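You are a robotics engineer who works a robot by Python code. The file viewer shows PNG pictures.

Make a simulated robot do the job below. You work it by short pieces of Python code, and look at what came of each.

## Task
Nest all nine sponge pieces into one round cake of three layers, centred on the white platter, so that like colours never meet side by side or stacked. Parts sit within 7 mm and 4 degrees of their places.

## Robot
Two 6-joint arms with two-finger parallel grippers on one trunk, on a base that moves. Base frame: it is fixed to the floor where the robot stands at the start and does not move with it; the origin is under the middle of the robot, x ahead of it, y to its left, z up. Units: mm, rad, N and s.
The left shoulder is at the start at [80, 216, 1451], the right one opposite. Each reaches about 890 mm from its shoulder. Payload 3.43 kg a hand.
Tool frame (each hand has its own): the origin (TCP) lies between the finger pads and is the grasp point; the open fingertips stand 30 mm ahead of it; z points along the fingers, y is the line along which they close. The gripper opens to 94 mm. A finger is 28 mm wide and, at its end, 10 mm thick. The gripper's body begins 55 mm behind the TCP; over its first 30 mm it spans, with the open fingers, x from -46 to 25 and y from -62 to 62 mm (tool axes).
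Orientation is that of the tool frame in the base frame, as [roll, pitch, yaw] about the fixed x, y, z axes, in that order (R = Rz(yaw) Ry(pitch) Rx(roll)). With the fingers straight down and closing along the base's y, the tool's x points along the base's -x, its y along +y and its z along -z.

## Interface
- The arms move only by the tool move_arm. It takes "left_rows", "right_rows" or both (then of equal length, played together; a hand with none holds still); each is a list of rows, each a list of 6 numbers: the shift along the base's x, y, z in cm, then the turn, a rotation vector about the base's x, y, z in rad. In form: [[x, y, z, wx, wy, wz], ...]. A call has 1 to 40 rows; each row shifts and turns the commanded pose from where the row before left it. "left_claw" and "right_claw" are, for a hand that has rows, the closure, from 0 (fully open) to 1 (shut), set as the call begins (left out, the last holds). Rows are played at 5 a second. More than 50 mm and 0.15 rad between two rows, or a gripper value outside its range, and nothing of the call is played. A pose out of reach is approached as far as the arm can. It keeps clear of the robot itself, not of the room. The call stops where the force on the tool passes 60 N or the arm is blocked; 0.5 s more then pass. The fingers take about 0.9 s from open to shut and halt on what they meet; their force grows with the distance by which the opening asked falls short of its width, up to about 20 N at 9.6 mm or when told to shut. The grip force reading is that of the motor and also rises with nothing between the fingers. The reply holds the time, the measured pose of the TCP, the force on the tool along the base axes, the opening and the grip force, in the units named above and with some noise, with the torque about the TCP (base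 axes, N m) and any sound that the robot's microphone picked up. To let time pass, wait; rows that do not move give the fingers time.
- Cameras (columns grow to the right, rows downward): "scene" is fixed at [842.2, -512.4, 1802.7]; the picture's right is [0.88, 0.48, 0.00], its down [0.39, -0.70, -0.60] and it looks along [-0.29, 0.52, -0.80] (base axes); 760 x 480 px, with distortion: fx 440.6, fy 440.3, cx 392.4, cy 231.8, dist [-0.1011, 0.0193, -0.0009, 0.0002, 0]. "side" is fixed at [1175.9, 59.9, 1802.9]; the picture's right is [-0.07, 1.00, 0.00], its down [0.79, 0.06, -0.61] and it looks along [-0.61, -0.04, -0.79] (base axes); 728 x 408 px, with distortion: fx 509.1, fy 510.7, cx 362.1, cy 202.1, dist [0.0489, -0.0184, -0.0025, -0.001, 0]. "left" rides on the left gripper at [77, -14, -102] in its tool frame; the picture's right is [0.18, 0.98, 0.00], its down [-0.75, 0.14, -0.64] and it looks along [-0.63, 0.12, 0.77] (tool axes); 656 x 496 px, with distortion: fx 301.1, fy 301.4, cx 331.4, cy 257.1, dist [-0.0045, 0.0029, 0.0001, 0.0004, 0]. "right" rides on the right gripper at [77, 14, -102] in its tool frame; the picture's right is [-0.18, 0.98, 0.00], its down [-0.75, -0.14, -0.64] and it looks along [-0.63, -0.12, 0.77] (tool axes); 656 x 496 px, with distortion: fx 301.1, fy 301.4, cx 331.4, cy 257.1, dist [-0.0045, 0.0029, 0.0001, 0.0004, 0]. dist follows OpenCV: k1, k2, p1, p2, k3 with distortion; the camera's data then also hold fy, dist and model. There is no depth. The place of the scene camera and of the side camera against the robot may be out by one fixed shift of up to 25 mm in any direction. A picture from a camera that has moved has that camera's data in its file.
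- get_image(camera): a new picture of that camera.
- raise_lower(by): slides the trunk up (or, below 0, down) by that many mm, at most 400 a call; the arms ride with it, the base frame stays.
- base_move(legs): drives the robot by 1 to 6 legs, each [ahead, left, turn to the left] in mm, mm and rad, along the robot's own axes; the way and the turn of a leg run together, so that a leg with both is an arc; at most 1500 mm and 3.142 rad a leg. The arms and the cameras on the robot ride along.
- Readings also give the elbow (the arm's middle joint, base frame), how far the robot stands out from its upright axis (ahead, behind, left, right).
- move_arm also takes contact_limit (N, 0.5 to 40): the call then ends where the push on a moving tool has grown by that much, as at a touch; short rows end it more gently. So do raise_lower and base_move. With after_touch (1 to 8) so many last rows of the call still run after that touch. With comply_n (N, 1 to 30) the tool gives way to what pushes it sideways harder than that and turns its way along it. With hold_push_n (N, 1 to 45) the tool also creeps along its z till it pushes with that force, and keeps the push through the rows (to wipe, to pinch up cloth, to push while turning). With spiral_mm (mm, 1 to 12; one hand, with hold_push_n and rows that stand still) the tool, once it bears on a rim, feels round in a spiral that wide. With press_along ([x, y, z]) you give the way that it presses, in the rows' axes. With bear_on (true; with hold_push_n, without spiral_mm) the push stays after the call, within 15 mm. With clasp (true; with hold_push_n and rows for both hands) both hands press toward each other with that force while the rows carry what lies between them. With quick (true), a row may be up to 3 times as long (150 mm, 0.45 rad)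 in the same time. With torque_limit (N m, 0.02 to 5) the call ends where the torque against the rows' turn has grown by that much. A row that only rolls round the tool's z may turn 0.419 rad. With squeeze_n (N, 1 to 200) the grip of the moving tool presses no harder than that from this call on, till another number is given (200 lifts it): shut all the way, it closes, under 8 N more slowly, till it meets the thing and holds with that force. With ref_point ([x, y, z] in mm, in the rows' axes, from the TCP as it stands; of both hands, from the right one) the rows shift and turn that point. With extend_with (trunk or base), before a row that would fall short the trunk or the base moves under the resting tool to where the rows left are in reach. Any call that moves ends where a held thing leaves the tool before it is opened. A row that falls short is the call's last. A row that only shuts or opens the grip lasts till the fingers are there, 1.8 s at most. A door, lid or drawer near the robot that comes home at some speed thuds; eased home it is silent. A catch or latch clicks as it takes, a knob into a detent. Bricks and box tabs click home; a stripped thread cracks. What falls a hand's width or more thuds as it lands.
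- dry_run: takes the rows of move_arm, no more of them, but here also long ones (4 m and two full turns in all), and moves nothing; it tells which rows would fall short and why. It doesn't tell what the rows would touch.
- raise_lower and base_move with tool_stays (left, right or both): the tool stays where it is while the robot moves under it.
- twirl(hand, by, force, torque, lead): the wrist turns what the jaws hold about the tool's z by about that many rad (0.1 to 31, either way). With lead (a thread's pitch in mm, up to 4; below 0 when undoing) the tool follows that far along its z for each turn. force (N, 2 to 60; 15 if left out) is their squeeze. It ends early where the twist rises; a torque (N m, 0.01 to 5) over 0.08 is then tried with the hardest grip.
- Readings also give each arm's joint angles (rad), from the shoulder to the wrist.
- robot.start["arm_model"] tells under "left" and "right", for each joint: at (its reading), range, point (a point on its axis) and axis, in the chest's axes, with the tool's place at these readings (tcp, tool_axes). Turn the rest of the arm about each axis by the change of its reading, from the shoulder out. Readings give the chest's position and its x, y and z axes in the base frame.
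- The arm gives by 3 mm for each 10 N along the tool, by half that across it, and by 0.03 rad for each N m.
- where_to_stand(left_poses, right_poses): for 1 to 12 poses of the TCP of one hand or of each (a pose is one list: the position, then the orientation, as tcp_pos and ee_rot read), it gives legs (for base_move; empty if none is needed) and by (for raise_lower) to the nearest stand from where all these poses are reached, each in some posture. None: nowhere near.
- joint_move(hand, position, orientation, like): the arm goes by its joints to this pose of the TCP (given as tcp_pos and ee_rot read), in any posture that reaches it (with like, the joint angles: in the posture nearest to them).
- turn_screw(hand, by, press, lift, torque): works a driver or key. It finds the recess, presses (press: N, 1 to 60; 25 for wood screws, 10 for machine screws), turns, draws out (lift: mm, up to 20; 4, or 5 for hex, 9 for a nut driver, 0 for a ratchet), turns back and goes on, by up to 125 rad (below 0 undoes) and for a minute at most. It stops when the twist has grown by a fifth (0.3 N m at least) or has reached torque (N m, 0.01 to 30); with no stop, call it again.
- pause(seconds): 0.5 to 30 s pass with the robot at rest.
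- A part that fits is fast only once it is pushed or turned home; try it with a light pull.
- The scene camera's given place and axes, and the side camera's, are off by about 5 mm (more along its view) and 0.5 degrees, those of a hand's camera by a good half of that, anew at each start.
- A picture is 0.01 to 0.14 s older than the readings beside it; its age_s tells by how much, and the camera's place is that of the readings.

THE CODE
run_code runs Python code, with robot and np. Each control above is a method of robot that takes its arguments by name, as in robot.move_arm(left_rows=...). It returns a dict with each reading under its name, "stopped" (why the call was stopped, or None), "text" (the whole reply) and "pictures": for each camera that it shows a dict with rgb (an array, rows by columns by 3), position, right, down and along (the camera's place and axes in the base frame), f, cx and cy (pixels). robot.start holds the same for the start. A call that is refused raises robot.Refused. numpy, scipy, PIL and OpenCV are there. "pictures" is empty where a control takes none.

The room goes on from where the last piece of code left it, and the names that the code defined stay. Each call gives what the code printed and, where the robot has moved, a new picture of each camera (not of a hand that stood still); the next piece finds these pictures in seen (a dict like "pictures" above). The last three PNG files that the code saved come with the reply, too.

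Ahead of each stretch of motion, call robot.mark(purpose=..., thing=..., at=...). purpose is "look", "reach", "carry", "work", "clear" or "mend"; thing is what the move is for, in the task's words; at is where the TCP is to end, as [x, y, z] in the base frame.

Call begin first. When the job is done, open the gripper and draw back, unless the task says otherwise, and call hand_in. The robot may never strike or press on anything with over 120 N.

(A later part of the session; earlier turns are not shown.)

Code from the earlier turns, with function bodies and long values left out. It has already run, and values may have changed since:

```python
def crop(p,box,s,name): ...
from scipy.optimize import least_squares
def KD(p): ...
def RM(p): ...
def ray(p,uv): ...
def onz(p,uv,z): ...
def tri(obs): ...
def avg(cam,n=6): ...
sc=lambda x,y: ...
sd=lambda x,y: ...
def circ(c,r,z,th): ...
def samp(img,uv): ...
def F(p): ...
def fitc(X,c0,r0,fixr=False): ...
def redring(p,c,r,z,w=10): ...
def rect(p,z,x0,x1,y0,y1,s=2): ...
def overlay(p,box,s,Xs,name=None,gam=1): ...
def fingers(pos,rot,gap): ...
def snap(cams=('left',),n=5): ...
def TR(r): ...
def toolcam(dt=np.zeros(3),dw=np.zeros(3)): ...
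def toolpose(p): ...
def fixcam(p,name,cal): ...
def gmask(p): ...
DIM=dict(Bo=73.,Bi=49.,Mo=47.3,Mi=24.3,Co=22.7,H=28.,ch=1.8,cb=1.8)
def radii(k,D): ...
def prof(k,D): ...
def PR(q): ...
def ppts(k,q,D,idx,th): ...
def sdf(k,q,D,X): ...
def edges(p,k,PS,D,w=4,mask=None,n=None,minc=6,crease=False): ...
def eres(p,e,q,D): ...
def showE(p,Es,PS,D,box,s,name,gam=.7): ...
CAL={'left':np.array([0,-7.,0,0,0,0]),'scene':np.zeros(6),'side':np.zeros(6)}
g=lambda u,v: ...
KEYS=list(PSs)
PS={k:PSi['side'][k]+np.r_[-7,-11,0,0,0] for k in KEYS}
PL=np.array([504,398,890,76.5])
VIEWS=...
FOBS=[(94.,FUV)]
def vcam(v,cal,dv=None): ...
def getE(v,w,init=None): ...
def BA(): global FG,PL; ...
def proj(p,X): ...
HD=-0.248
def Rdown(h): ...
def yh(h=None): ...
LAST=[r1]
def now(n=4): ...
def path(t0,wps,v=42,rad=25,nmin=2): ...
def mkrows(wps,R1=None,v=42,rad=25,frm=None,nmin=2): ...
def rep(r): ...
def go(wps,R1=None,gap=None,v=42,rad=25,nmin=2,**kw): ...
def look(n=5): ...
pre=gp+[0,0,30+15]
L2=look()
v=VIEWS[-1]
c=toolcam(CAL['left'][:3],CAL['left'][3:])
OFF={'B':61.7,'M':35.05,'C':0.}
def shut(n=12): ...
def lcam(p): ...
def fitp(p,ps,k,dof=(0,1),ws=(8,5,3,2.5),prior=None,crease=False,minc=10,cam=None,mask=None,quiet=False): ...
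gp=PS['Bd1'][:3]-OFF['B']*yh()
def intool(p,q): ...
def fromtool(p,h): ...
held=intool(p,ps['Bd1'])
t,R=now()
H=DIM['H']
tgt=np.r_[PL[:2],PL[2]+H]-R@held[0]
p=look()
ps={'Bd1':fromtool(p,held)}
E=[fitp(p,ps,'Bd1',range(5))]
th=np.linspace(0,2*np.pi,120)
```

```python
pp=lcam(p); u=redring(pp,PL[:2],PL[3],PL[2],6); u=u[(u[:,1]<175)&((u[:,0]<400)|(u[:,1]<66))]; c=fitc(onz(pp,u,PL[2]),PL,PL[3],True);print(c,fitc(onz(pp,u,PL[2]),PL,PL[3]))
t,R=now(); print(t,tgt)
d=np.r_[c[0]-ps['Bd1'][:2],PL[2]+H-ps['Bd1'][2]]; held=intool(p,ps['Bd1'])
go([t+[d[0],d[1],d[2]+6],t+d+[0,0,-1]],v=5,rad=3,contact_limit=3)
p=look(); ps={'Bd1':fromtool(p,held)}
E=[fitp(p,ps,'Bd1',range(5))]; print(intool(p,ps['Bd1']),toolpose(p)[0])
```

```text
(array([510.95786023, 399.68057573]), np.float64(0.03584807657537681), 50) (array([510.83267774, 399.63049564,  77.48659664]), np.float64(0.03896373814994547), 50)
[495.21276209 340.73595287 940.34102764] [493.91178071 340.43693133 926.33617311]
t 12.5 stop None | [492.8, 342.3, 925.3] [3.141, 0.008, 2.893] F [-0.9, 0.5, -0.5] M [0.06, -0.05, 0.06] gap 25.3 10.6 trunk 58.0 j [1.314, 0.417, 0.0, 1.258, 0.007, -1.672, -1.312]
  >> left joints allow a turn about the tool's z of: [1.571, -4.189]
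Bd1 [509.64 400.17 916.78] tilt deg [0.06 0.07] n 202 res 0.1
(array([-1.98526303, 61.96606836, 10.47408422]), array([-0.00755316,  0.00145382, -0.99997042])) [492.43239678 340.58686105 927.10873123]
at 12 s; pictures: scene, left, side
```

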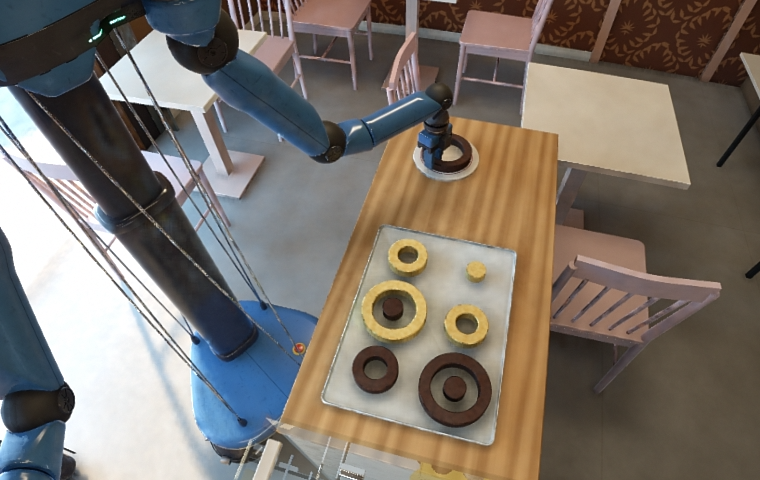

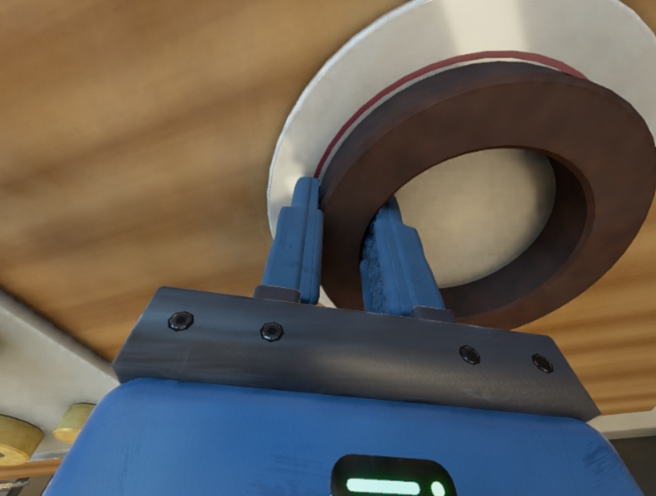

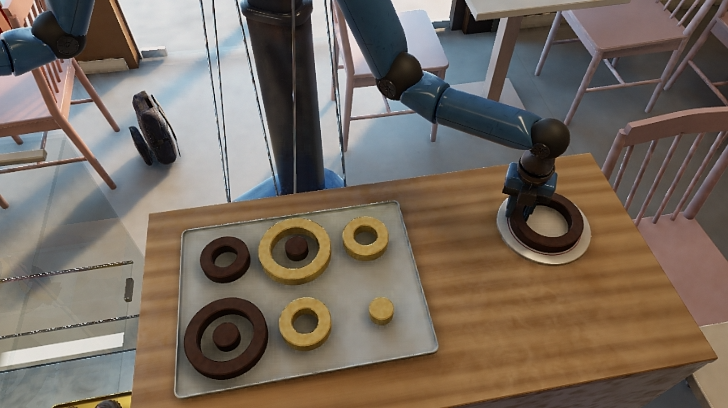

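```python
def fitred(p,c=None):
    pp=lcam(p); u=redring(pp,PL[:2],PL[3],PL[2],4); col=samp(F(p),u)
    u=u[(col[:,0]>col[:,1]*1.3)&(col[:,2]>col[:,1]*.9)&(col[:,0]>70)&(u[:,1]>4)&(u[:,0]<650)]
    def f(x):
        X=onz(pp,u,x[2]); return np.r_[(np.hypot(*(X[:,:2]-x[:2]).T)-77.55),(x[2]-PL[2])*.05]
    s=least_squares(f,PL[:3],loss='cauchy',f_scale=.15); return s.x,len(u),np.median(abs(s.fun))
c=fitred(p); print(c,'ring rel',ps['Bd1'][:3]-c[0])
rel=ps['Bd1'][:3]-c[0]
if np.hypot(*rel[:2])<2.5 and abs(rel[2]-H)<2:
    CAKE={'Bd1':np.r_[PL[:2]+rel[:2],PL[2]+H,0,0]}; TRAY={k:v.copy() for k,v in PS.items() if k!='Bd1'}
    _now=now
    def now(n=1):
        t,R=_now(1); t2,R2=TR(LAST[0]); return (t+t2)/2,R
    t,R=now()
    robot.mark(purpose="clear",thing="dark outer sponge ring",at=(t+[0,0,45]).round().tolist())
    rep(robot.move_arm(left_rows=[[0]*6],left_claw=1-42/94))
    gp=TRAY['My1'][:3]-OFF['M']*yh()
    robot.mark(purpose="reach",thing="yellow middle sponge ring",at=(gp+[0,0,20]).round().tolist())
    t,R=now()
    go([t+[0,0,48],np.r_[gp[:2],t[2]+48],gp+[0,0,42]],rad=22)
    p=look(); ps={k:v.copy() for k,v in TRAY.items()}
    E=[fitp(p,ps,k,d) for k,d in(('My1',(0,1,2)),('By',(0,1,2)),('Cd1',(0,1,2)))]; print(toolpose(p)[0],intool(p,ps['My1']))
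    showE(lcam(p),E,ps,DIM,(0,0,656,380),2,'a.png')
```

```text
(array([510.19164142, 399.28162634, 889.97735356]), 47, np.float64(0.05182305529599063)) ring rel [-0.54748419  0.89104306 26.80044922]
t 13.2 stop None | [493.2, 342.2, 924.9] [3.141, 0.008, 2.893] F [0.0, 1.1, 0.5] M [0.0, -0.03, 0.0] gap 42.6 0.1 trunk 58.0 j [1.314, 0.415, 0.0, 1.258, 0.007, -1.67, -1.312]
  >> left joints allow a turn about the tool's z of: [1.571, -4.189]
t 16.4 stop None | [573.8, -22.5, 952.2] [3.141, 0.008, 2.894] F [-0.4, 0.7, 0.0] M [0.0, -0.01, -0.02] gap 42.6 0.1 trunk 58.0 j [0.471, -0.045, 0.0, 1.957, 0.002, -1.904, -0.468]
  >> left joints allow a turn about the tool's z of: [2.443, -3.316]
My1 [582.21  11.78 912.35] tilt deg [0. 0.] n 199 res 0.12
By [ 623.13 -132.64  912.86] tilt deg [0. 0.] n 154 res 0.19
Cd1 [ 619.04 -131.06  911.33] tilt deg [0. 0.] n 61 res 0.12
[574.75770991 -23.24492819 953.83131703] (array([ 1.61415377, 35.73435395, 41.51256802]), array([-0.0065661 ,  0.0010846 , -0.99997785]))
at 16 s; pictures: scene, left, side, a.png
```

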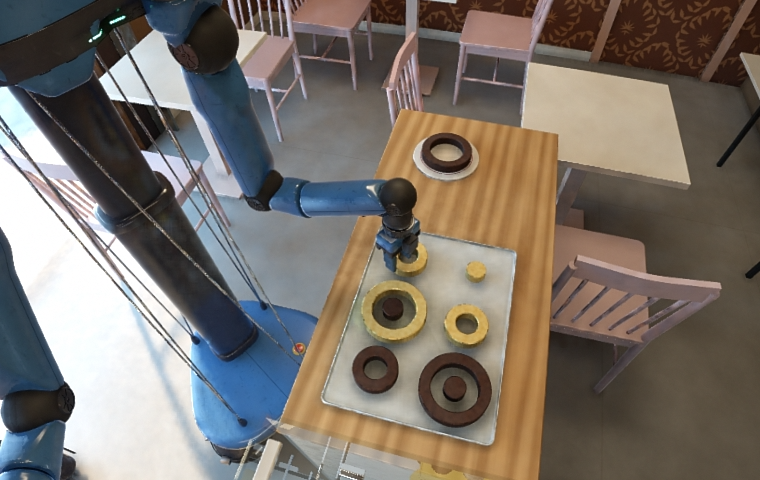

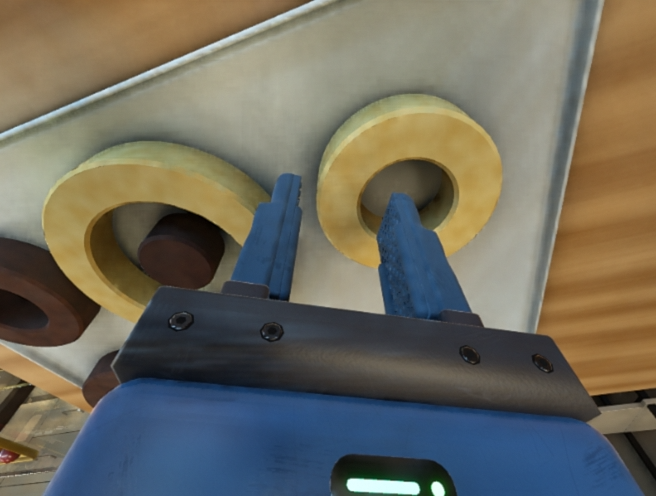

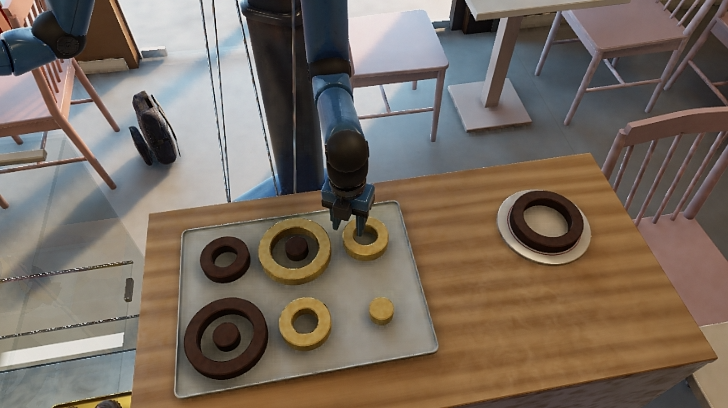

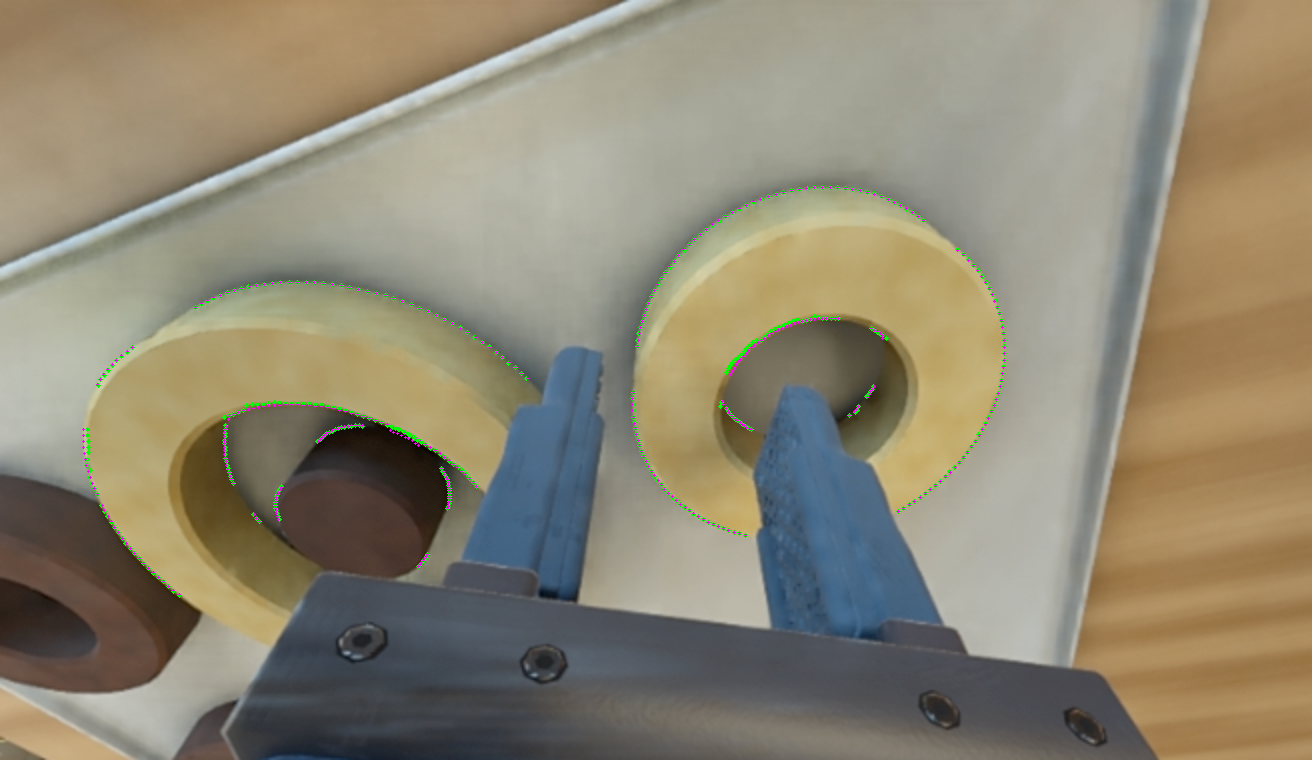

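```python
def rel(wps,gap=None,v=42,rad=25,nmin=2,w=None,**kw):
    P,u=path(np.zeros(3),wps,v,rad,nmin); rows=np.c_[np.diff(P,axis=0)/10,np.diff(u)[:,None]*(np.zeros(3) if w is None else np.array(w))].tolist()
    if gap is not None: kw['left_claw']=float(np.clip(1-gap/94,0,1))
    return rep(robot.move_arm(left_rows=rows,**kw))
NAME={'Bd':'dark outer sponge ring','By':'yellow outer sponge ring','My':'yellow middle sponge ring','Md':'dark middle sponge ring','Cd':'dark sponge core','Cy':'yellow sponge core'}
def grasp(k,p,q,depth,sq=12):
    global held
    t,R=toolpose(p); d=q[:3]-R@np.array([0,OFF[k[0]],30-depth])-t; print('d',d.round(1))
    r=rel([d],v=20); assert r['stopped'] is None
    r=shut(sq)
    p=look(); ps={kk:v.copy() for kk,v in TRAY.items()}
    E=[fitp(p,ps,k,range(5),prior=[5,5,3,.02,.02])]; held=intool(p,ps[k]); print('held',held)
    showE(lcam(p),E,ps,DIM,(200,0,656,380),2,'a.png'); return r
def hover(k,show=True,refs=None):
    # held piece and the cake, measured in one picture
    global held
    p=look(); ps={kk:v.copy() for kk,v in CAKE.items()}; ps[k]=fromtool(p,held)
    E=[fitp(p,ps,k,range(5),ws=(5,3,2.5),prior=[2,2,2,.015,.015])]; h=intool(p,ps[k]); print('held',h)
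    for kk in refs: E.append(fitp(p,ps,kk,(0,1,2),ws=(5,3,2.5)))
    showE(lcam(p),E,ps,DIM,(180,0,656,380),3,'b.png'); print('tool',toolpose(p)[0].round(1))
    return p,ps
k='My1'
r=grasp(k,p,ps[k],10)
if 24<r['left_finger_gap']<29:
    TRAY.pop(k); t,R=now(); tgt=CAKE['Bd1'][:3]-R@held[0]
    robot.mark(purpose="carry",thing=NAME[k[:2]],at=(tgt+[0,0,11]).round().tolist())
    hv=tgt+[0,0,H+5]
    go([t+[0,0,42],np.r_[.5*(t[:2]+hv[:2])+[15,0],hv[2]+14],hv+[0,0,14],hv],rad=20)
    p,ps=hover(k,refs=['Bd1'])
```

```text
d [ -1.3   1.  -21.5]
t 17.5 stop None | [572.0, -20.8, 931.3] [3.141, 0.008, 2.893] F [0.2, -0.5, 0.0] M [0.0, -0.01, -0.01] gap 42.6 0.0 trunk 58.0 j [0.475, -0.061, 0.0, 1.904, 0.002, -1.836, -0.473]
  >> left joints allow a turn about the tool's z of: [2.443, -3.491]
t 19.1 stop None | [570.7, -22.3, 930.8] [3.14, 0.004, 2.897] F [0.1, -0.1, 0.6] M [0.0, -0.01, 0.0] gap 27.0 11.4 trunk 58.0 j [0.476, -0.063, 0.0, 1.904, 0.002, -1.834, -0.475]
  >> left joints allow a turn about the tool's z of: [2.443, -3.491]
My1 [580.92  11.51 911.94] tilt deg [-0.47 -1.1 ] n 163 res 0.21
held (array([3.44066468e-02, 3.52094881e+01, 1.98130832e+01]), array([ 0.01608148,  0.00543771, -0.9998559 ]))
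t 22.7 stop None | [502.7, 367.8, 969.3] [3.141, 0.004, 2.895] F [-0.2, -0.1, -1.8] M [-0.02, -0.01, 0.02] gap 26.9 10.9 trunk 58.0 j [1.321, 0.51, 0.0, 1.243, 0.005, -1.749, -1.319]
  >> left joints allow a turn about the tool's z of: [1.571, -4.189]
My1 [511.85 401.39 949.17] tilt deg [-0.44 -0.17] n 145 res 0.11
held (array([-0.08543541, 34.85225667, 19.06001719]), array([-0.00186038,  0.00672611, -0.99997565]))
Bd1 [510.18 400.41 914.91] tilt deg [0. 0.] n 167 res 0.12
tool [503.1 367.6 968.2]
at 23 s; pictures: scene, left, side, a.png, b.png
```

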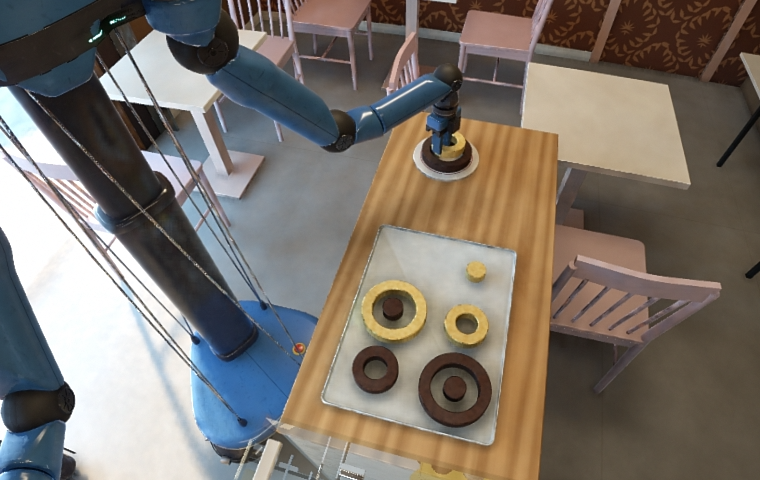

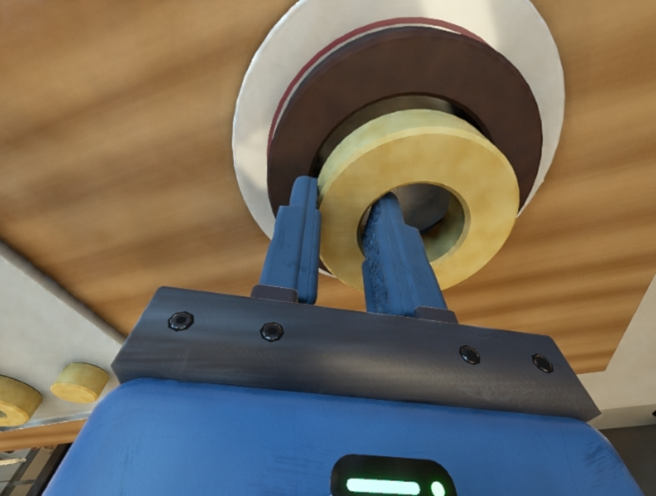

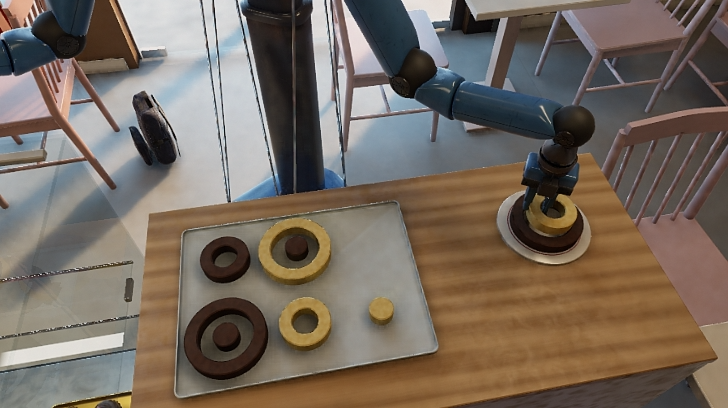

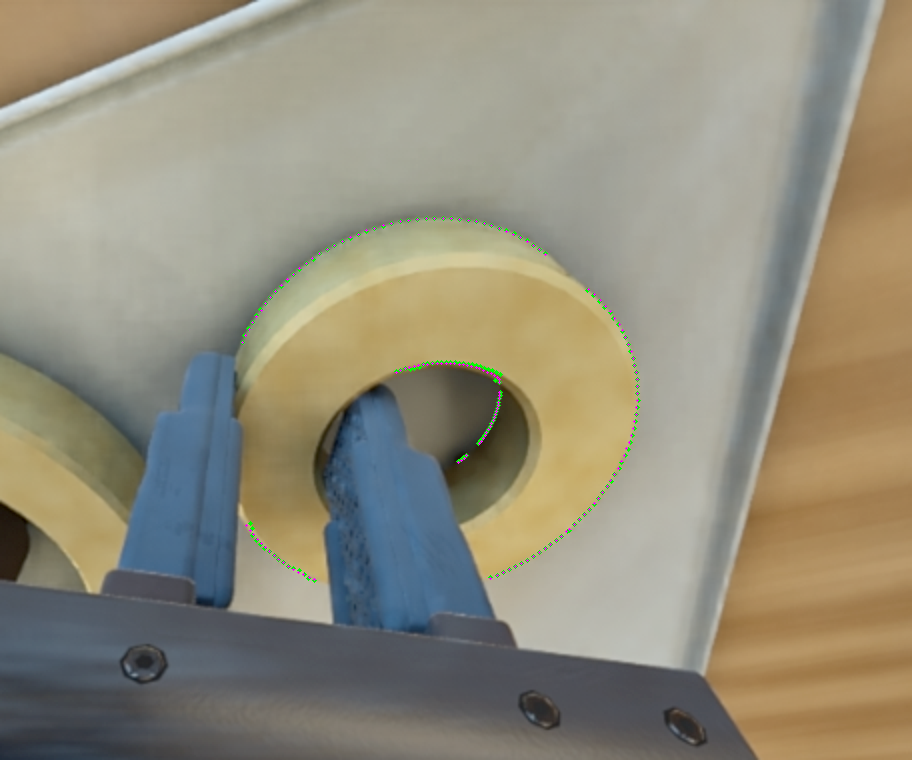

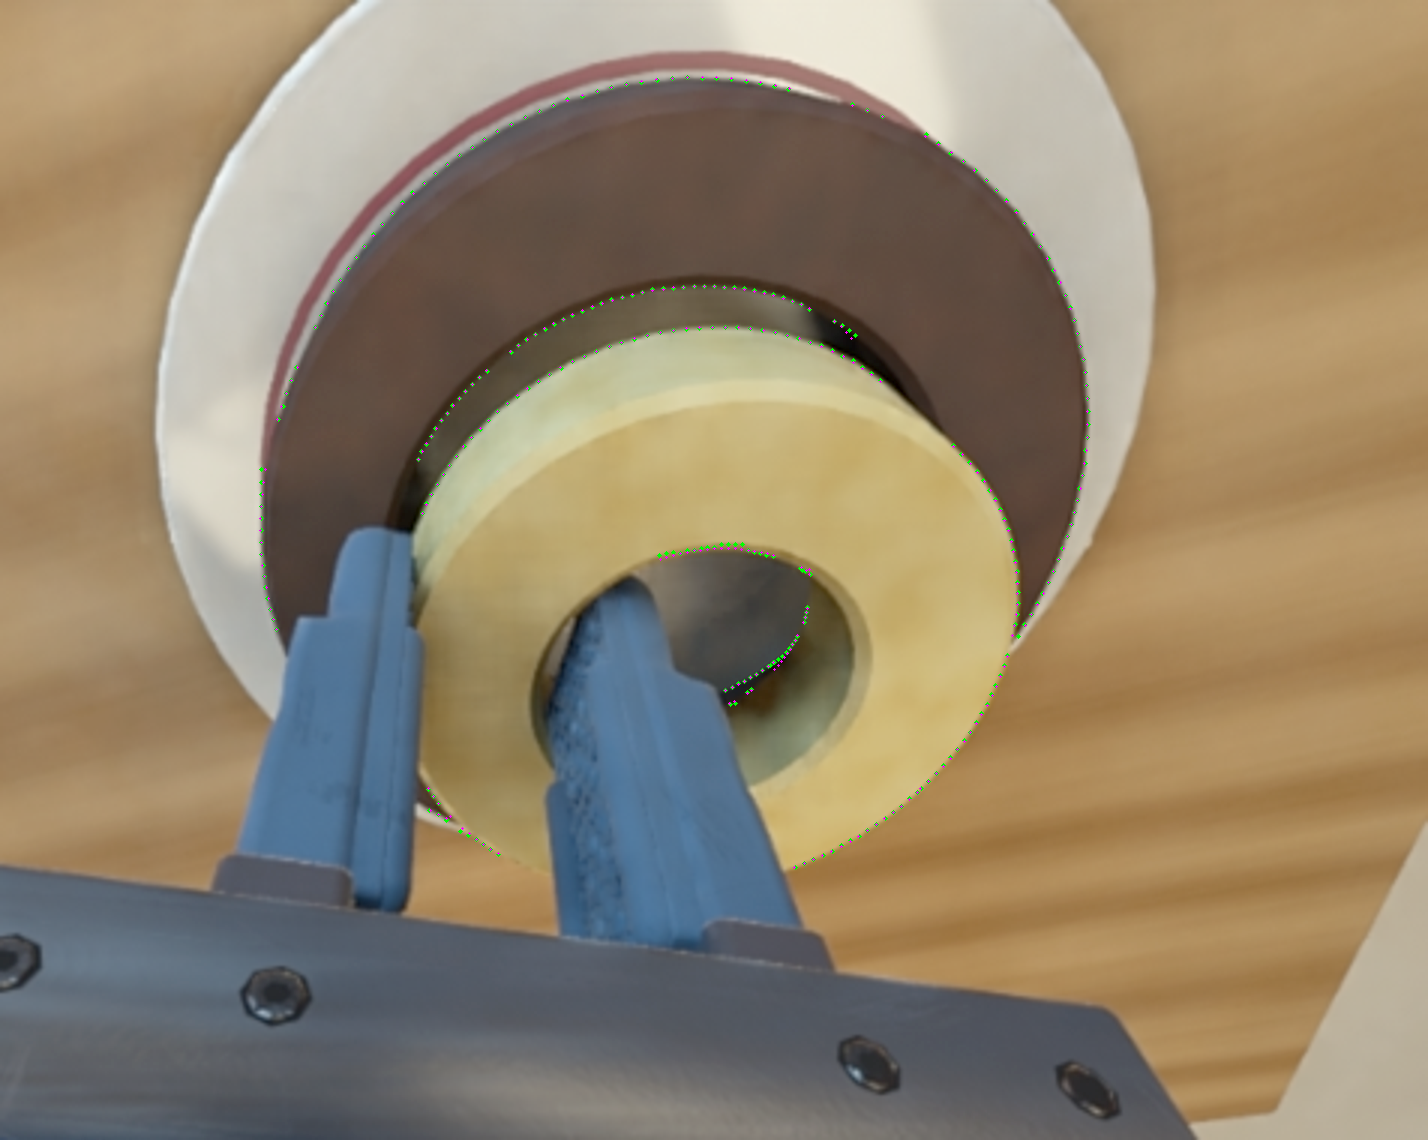

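```python
def insert(k,p,ps,ref,clear=1.5,xy=None):
    global held
    t,R=toolpose(p); held=intool(p,ps[k]); mid=ps[k][:3]+PR(ps[k])@[0,0,-18]
    d=np.r_[(ps[ref][:2] if xy is None else xy)-mid[:2],ps[ref][2]+30+clear-t[2]]; print('d',d.round(2))
    return rel([[d[0],d[1],-2.5],d],v=5,rad=2,contact_limit=4)
r=insert(k,p,ps,'Bd1')
p,ps=hover(k,refs=['Bd1']); print(fitred(p))
```

```text
d [ -1.72  -0.85 -21.82]
t 25.3 stop None | [501.7, 367.3, 946.4] [3.14, 0.007, 2.894] F [-0.2, -0.1, -0.7] M [0.0, 0.01, -0.01] gap 26.9 11.2 trunk 58.0 j [1.323, 0.503, 0.0, 1.189, 0.005, -1.689, -1.321]
  >> left joints allow a turn about the tool's z of: [1.571, -4.189]
My1 [508.65 399.27 929.08] tilt deg [ 0.66 -0.35] n 122 res 0.09
held (array([ 0.34804553, 33.98384218, 18.75038178]), array([-0.00481872, -0.01028059, -0.99993554]))
Bd1 [509.16 400.27 915.69] tilt deg [0. 0.] n 156 res 0.1
tool [500.5 366.2 947.8]
(array([509.74031174, 399.6268728 , 888.47320032]), 55, np.float64(0.04656750554610056))
at 25 s; pictures: scene, left, side, b.png
```

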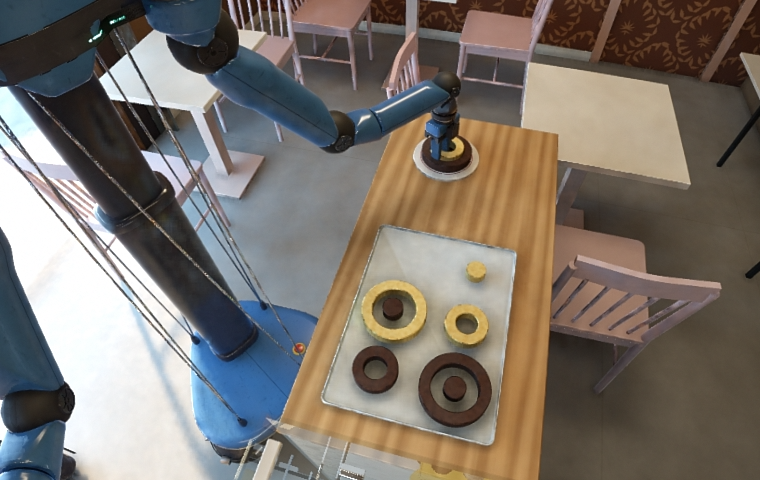

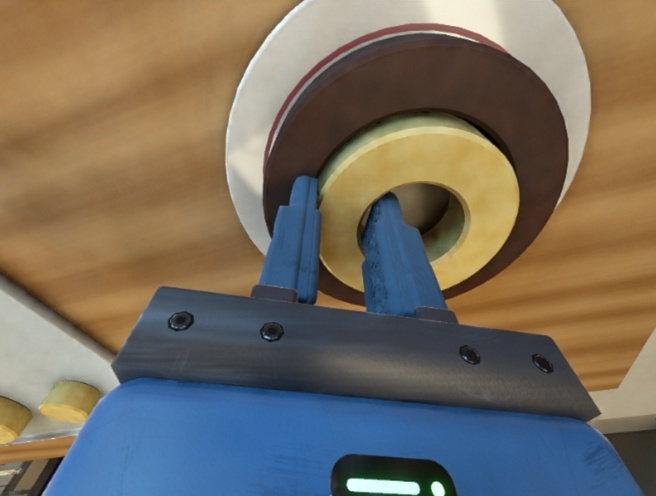

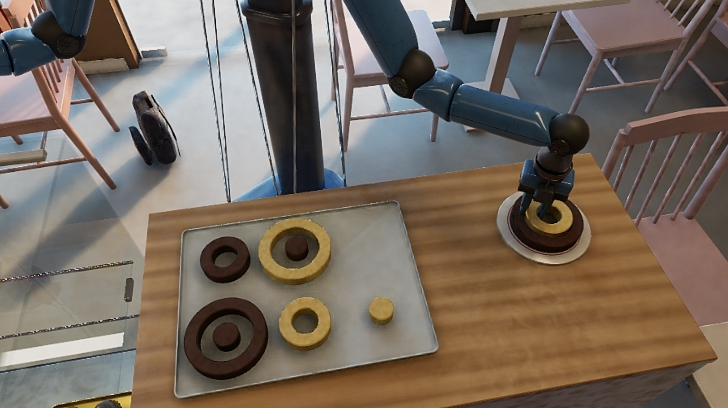

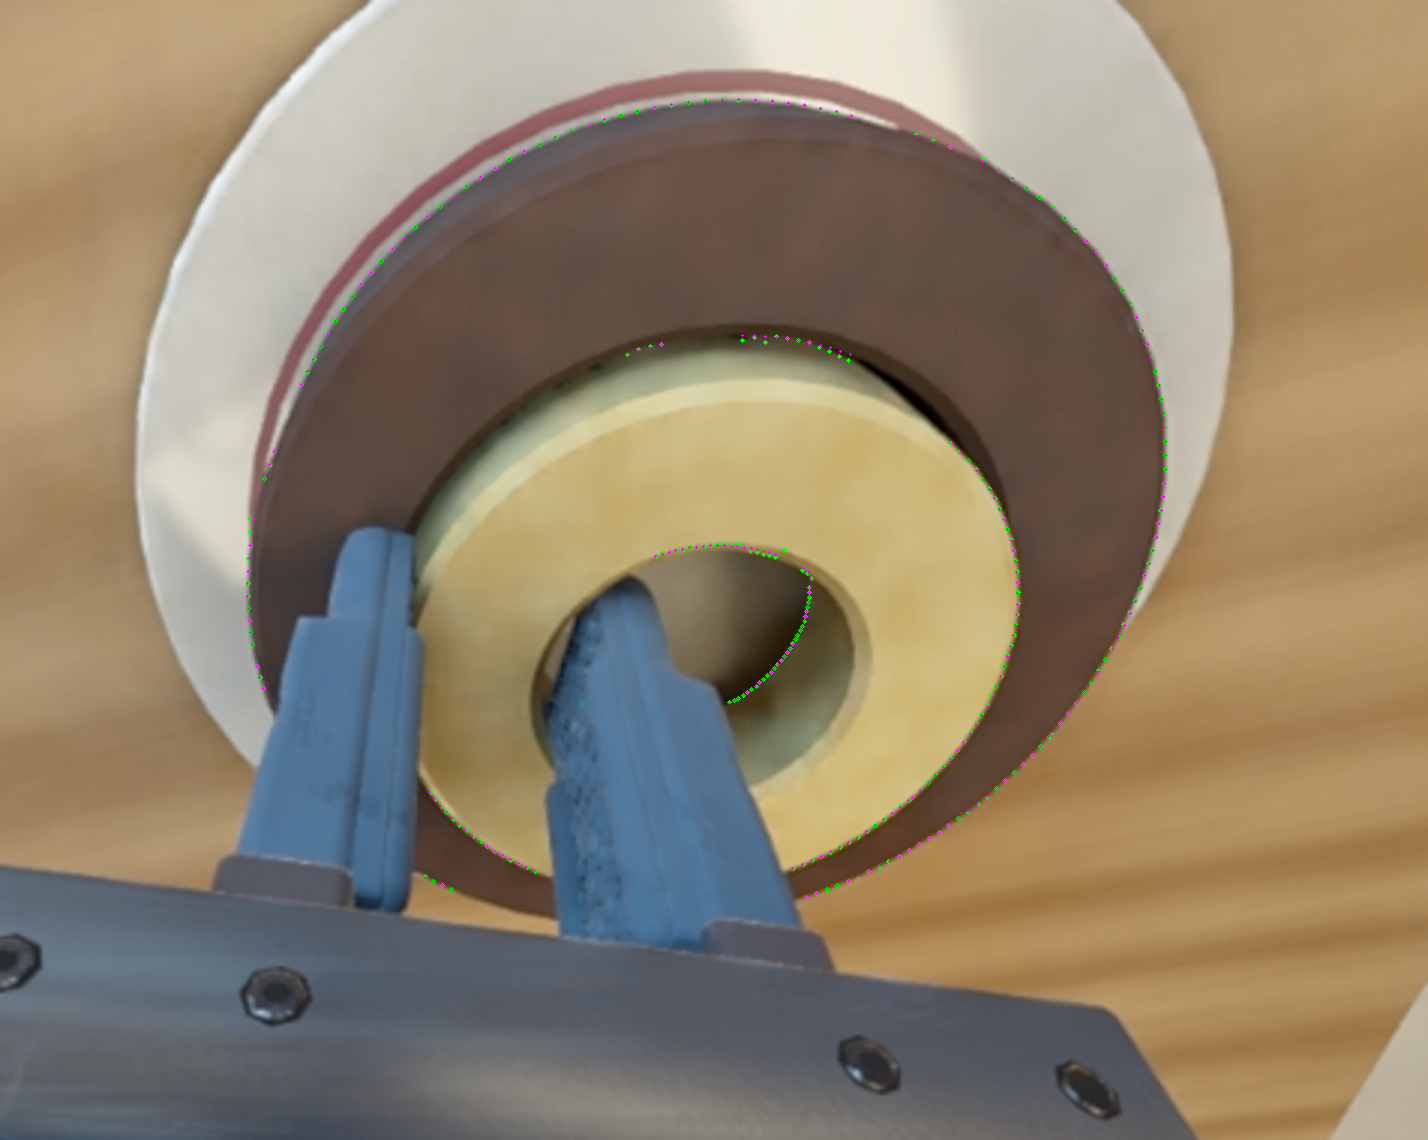

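```python
def release(k,gap,q0,refs):
    t,R=now(); robot.mark(purpose="clear",thing=NAME[k[:2]],at=t.round().tolist())
    rep(robot.move_arm(left_rows=[[0]*6],left_claw=1-gap/94))
    p=look(); ps={kk:v.copy() for kk,v in CAKE.items()}; ps[k]=q0.copy(); E=[]
    for kk in refs: E.append(fitp(p,ps,kk,(0,1,2),ws=(5,3,2.5)))
    E.append(fitp(p,ps,k,(0,1,2),ws=(6,4,2.5)))
    showE(lcam(p),E,ps,DIM,(180,0,656,380),3,'b.png')
    try: print('red',fitred(p))
    except Exception as e: print('no red',e)
    return p,ps
p,ps=release('My1',58,CAKE['Bd1'],['Bd1'])
```

```text
t 26.3 stop None | [500.6, 366.6, 947.1] [3.141, 0.005, 2.892] F [-0.4, -0.7, 0.6] M [0.02, -0.01, -0.01] gap 57.8 0.1 trunk 58.0 j [1.321, 0.501, 0.0, 1.19, 0.005, -1.689, -1.319]
  >> left joints allow a turn about the tool's z of: [1.571, -4.189]
Bd1 [508.55 400.66 914.55] tilt deg [0. 0.] n 170 res 0.14
My1 [509.04 398.73 915.24] tilt deg [0. 0.] n 134 res 0.23
red (array([509.06190341, 400.017679  , 887.71877956]), 53, np.float64(0.044842122362368286))
at 26 s; pictures: scene, left, side, b.png
```

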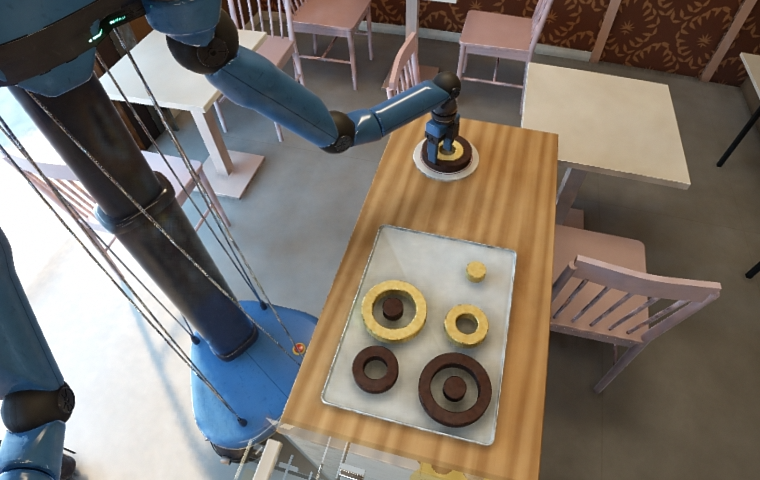

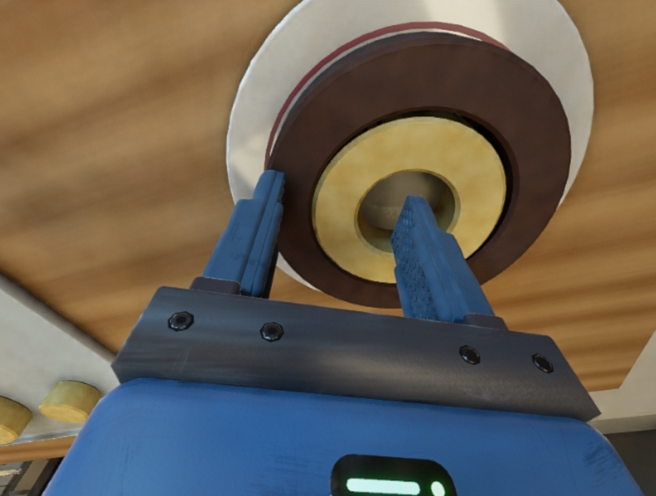

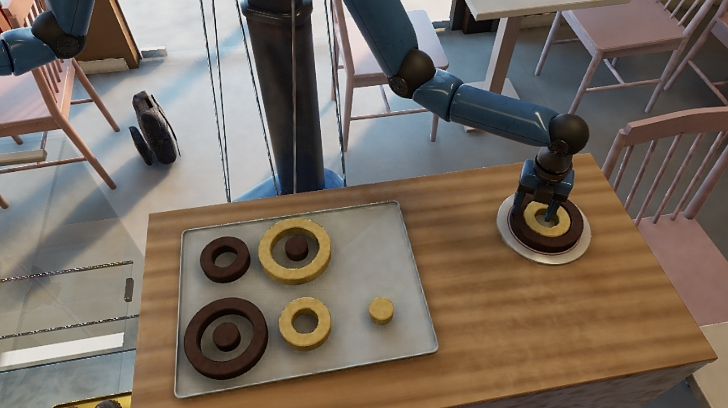

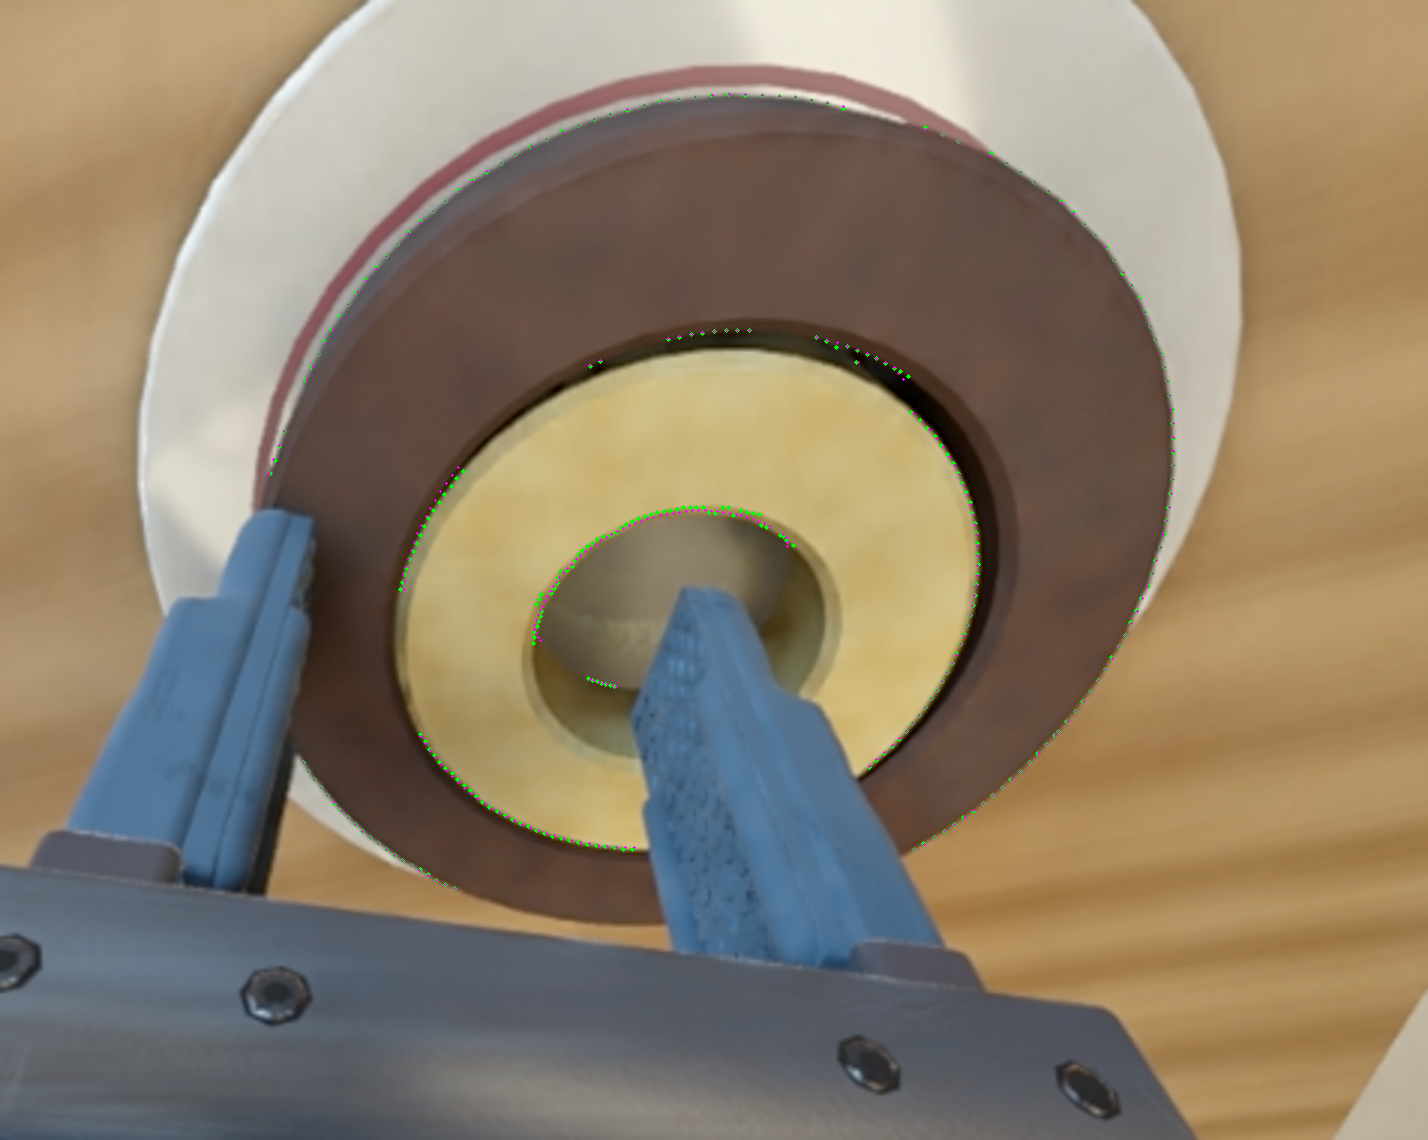

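```python
CAKE['My1']=CAKE['Bd1']+np.r_[0.4,-1.7,0,0,0]
def reach(k,up=25,others=(),gap=None):
    gp=TRAY[k][:3]-OFF[k[0]]*yh(); t,R=now()
    robot.mark(purpose="reach",thing=NAME[k[:2]],at=(gp+[0,0,20 if k[0]!='B' else 12]).round().tolist())
    zt=t[2]+up; W=[t+[0,0,up]]
    if zt>978:   # stay high till past the cake, then sink toward the tray
        u=(gp[:2]-t[:2]);u/=np.linalg.norm(u); W.append(np.r_[t[:2]+u*130,zt])
    W+=[np.r_[gp[:2],min(zt,968)],gp+[0,0,41]]
    r=go(W,rad=20,gap=gap); assert r['stopped'] is None
    p=look(); ps={kk:v.copy() for kk,v in TRAY.items()}
    E=[fitp(p,ps,kk,(0,1,2)) for kk in (k,)+tuple(others)]; print(toolpose(p)[0],intool(p,ps[k]))
    showE(lcam(p),E,ps,DIM,(0,0,656,380),2,'a.png'); return p,ps
k='Cd1'; p,ps=reach(k,22,['By'])
```

```text
t 30.2 stop None | [617.0, -132.7, 950.8] [3.139, 0.005, 2.894] F [-0.5, 0.6, 0.3] M [0.03, 0.01, 0.01] gap 57.8 0.0 trunk 58.0 j [0.152, 0.054, 0.0, 1.836, 0.0, -1.885, -0.15]
  >> left joints allow a turn about the tool's z of: [2.793, -3.142]
Cd1 [ 617.62 -130.45  911.09] tilt deg [0. 0.] n 121 res 0.1
By [ 622.17 -132.78  911.6 ] tilt deg [0. 0.] n 235 res 0.11
[ 617.33778113 -132.11374679  950.91895097] (array([ 0.32673228,  1.58539245, 39.83255836]), array([-0.00493001,  0.00241585, -0.99998493]))
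at 30 s; pictures: scene, left, side, a.png
```

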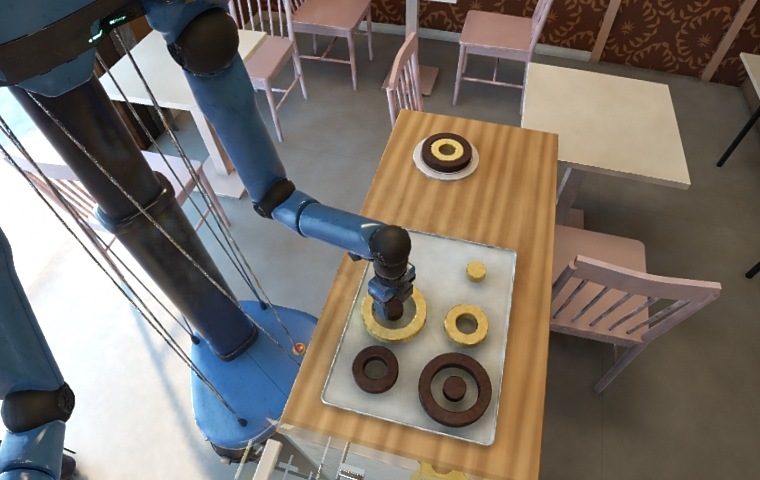

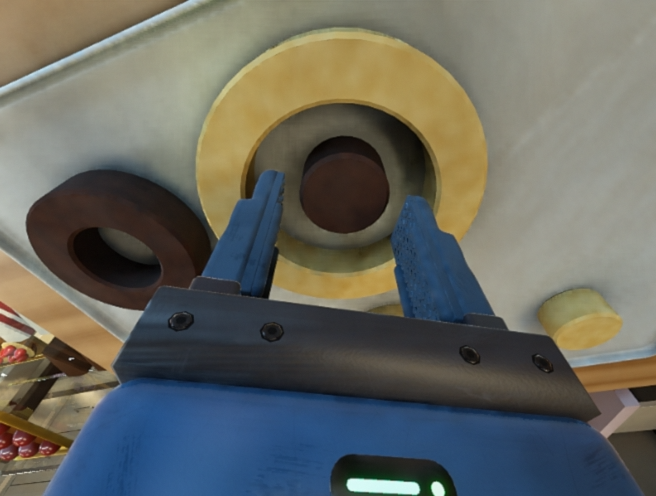

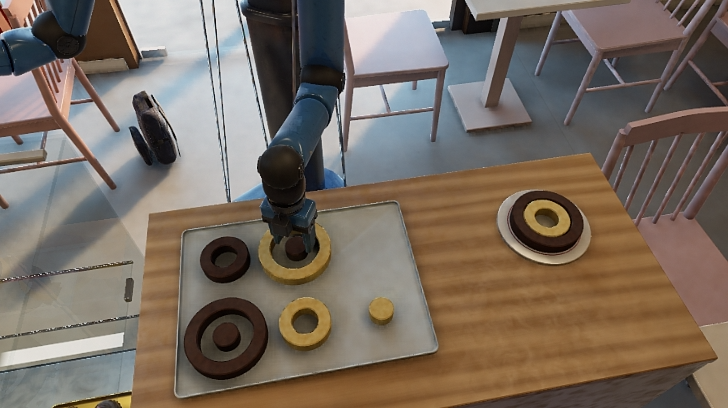

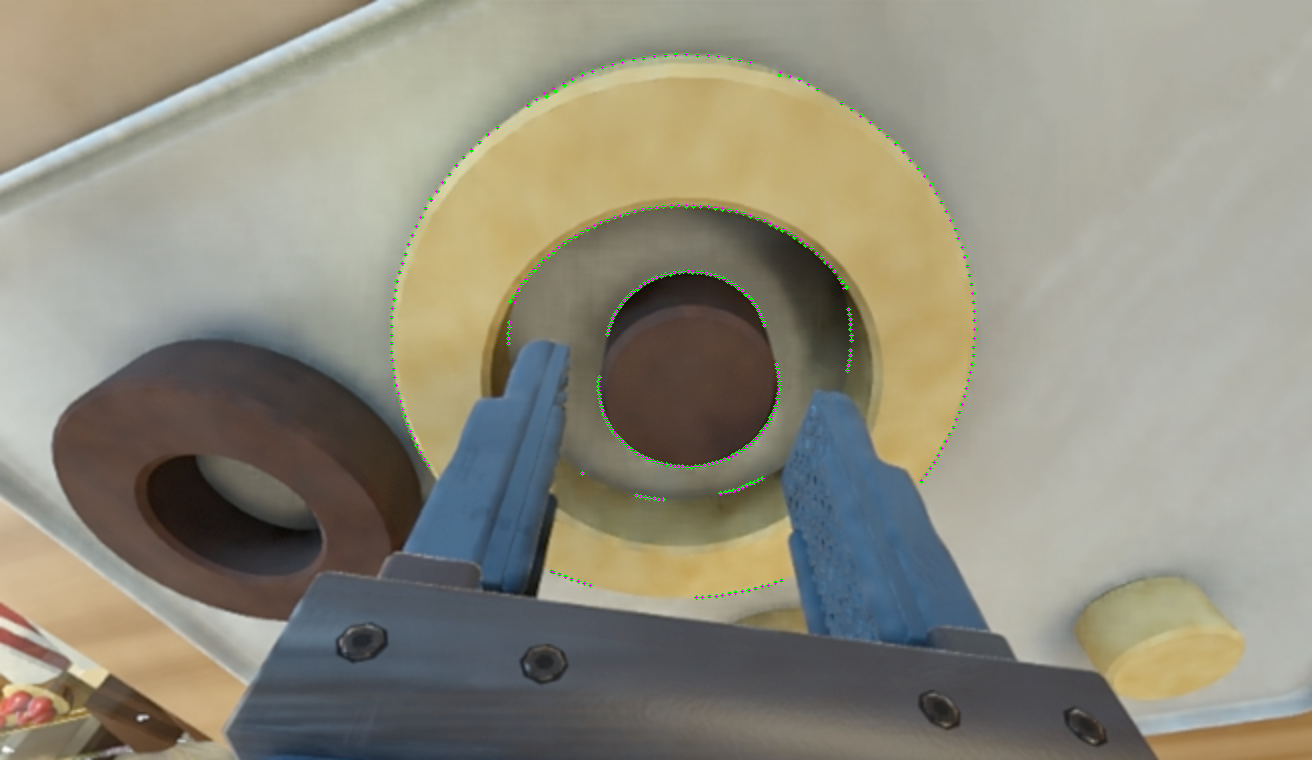

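```python
def carry(k,top,hov,endup):
    TRAY.pop(k); t,R=now(); tgt=np.array(top)-R@held[0]
    robot.mark(purpose="carry",thing=NAME[k[:2]],at=(tgt+[0,0,endup]).round().tolist())
    hv=tgt+[0,0,hov]; z0=t[2]+46; z1=max(hv[2]+12,z0)
    u=t[:2]-hv[:2]; L=np.linalg.norm(u); u/=L
    a=hv[:2]+u*min(330,L*.8); a[0]=max(a[0],610)
    b=hv[:2]+u*150; b[0]=max(b[0],560+max(0,z1-1000)*2.0)
    W=[np.r_[t[:2],z0],np.r_[a,z0+.2*(z1-z0)],np.r_[b,z1],np.r_[hv[:2],z1],hv]
    rows=mkrows(W,rad=60)
    dr=robot.dry_run(left_rows=rows)['text']; print(dr); assert 'every row' in dr
    r=rep(robot.move_arm(left_rows=rows)); assert r['stopped'] is None
r=grasp(k,p,ps[k],9,10)
if 44<r['left_finger_gap']<49:
    carry(k,CAKE['My1'][:3],H+5,11)
    p,ps=hover(k,refs=['Bd1','My1'])
```

```text
d [  0.2   1.6 -18.8]
t 31.4 stop None | [618.7, -129.6, 933.6] [3.141, 0.005, 2.892] F [-0.3, 0.1, 0.6] M [0.0, 0.0, 0.01] gap 57.8 0.0 trunk 58.0 j [0.159, 0.047, 0.0, 1.791, 0.0, -1.833, -0.157]
  >> left joints allow a turn about the tool's z of: [2.793, -3.142]
t 32.5 stop None | [618.3, -130.0, 931.7] [3.139, 0.005, 2.894] F [0.7, 0.0, 0.7] M [-0.03, 0.03, -0.01] gap 46.2 8.4 trunk 58.0 j [0.159, 0.049, 0.0, 1.787, 0.0, -1.831, -0.157]
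  >> left joints allow a turn about the tool's z of: [2.793, -3.142]
Cd1 [ 619.12 -130.52  911.67] tilt deg [0.07 0.37] n 81 res 0.1
held (array([ 0.46827292,  0.10501387, 21.9437746 ]), array([-0.01149107,  0.00294891, -0.99992963]))
every row is in reach
t 36.4 stop None | [511.5, 400.3, 972.4] [3.141, 0.005, 2.892] F [-0.3, 0.8, -0.5] M [-0.01, 0.0, -0.03] gap 46.4 8.6 trunk 58.0 j [1.335, 0.62, 0.0, 1.066, 0.005, -1.684, -1.333]
  >> left joints allow a turn about the tool's z of: [1.571, -4.189]
Cd1 [510.33 399.28 952.52] tilt deg [-1.32  0.33] n 55 res 0.23
held (array([ 1.07729871,  0.5814901 , 20.92409553]), array([-0.00395543,  0.02609229, -0.99965171]))
Bd1 [509.57 400.   916.66] tilt deg [0. 0.] n 194 res 0.1
My1 [509.07 398.15 917.29] tilt deg [0. 0.] n 100 res 0.45
tool [511.1 398.4 973.4]
at 36 s; pictures: scene, left, side, a.png, b.png
```

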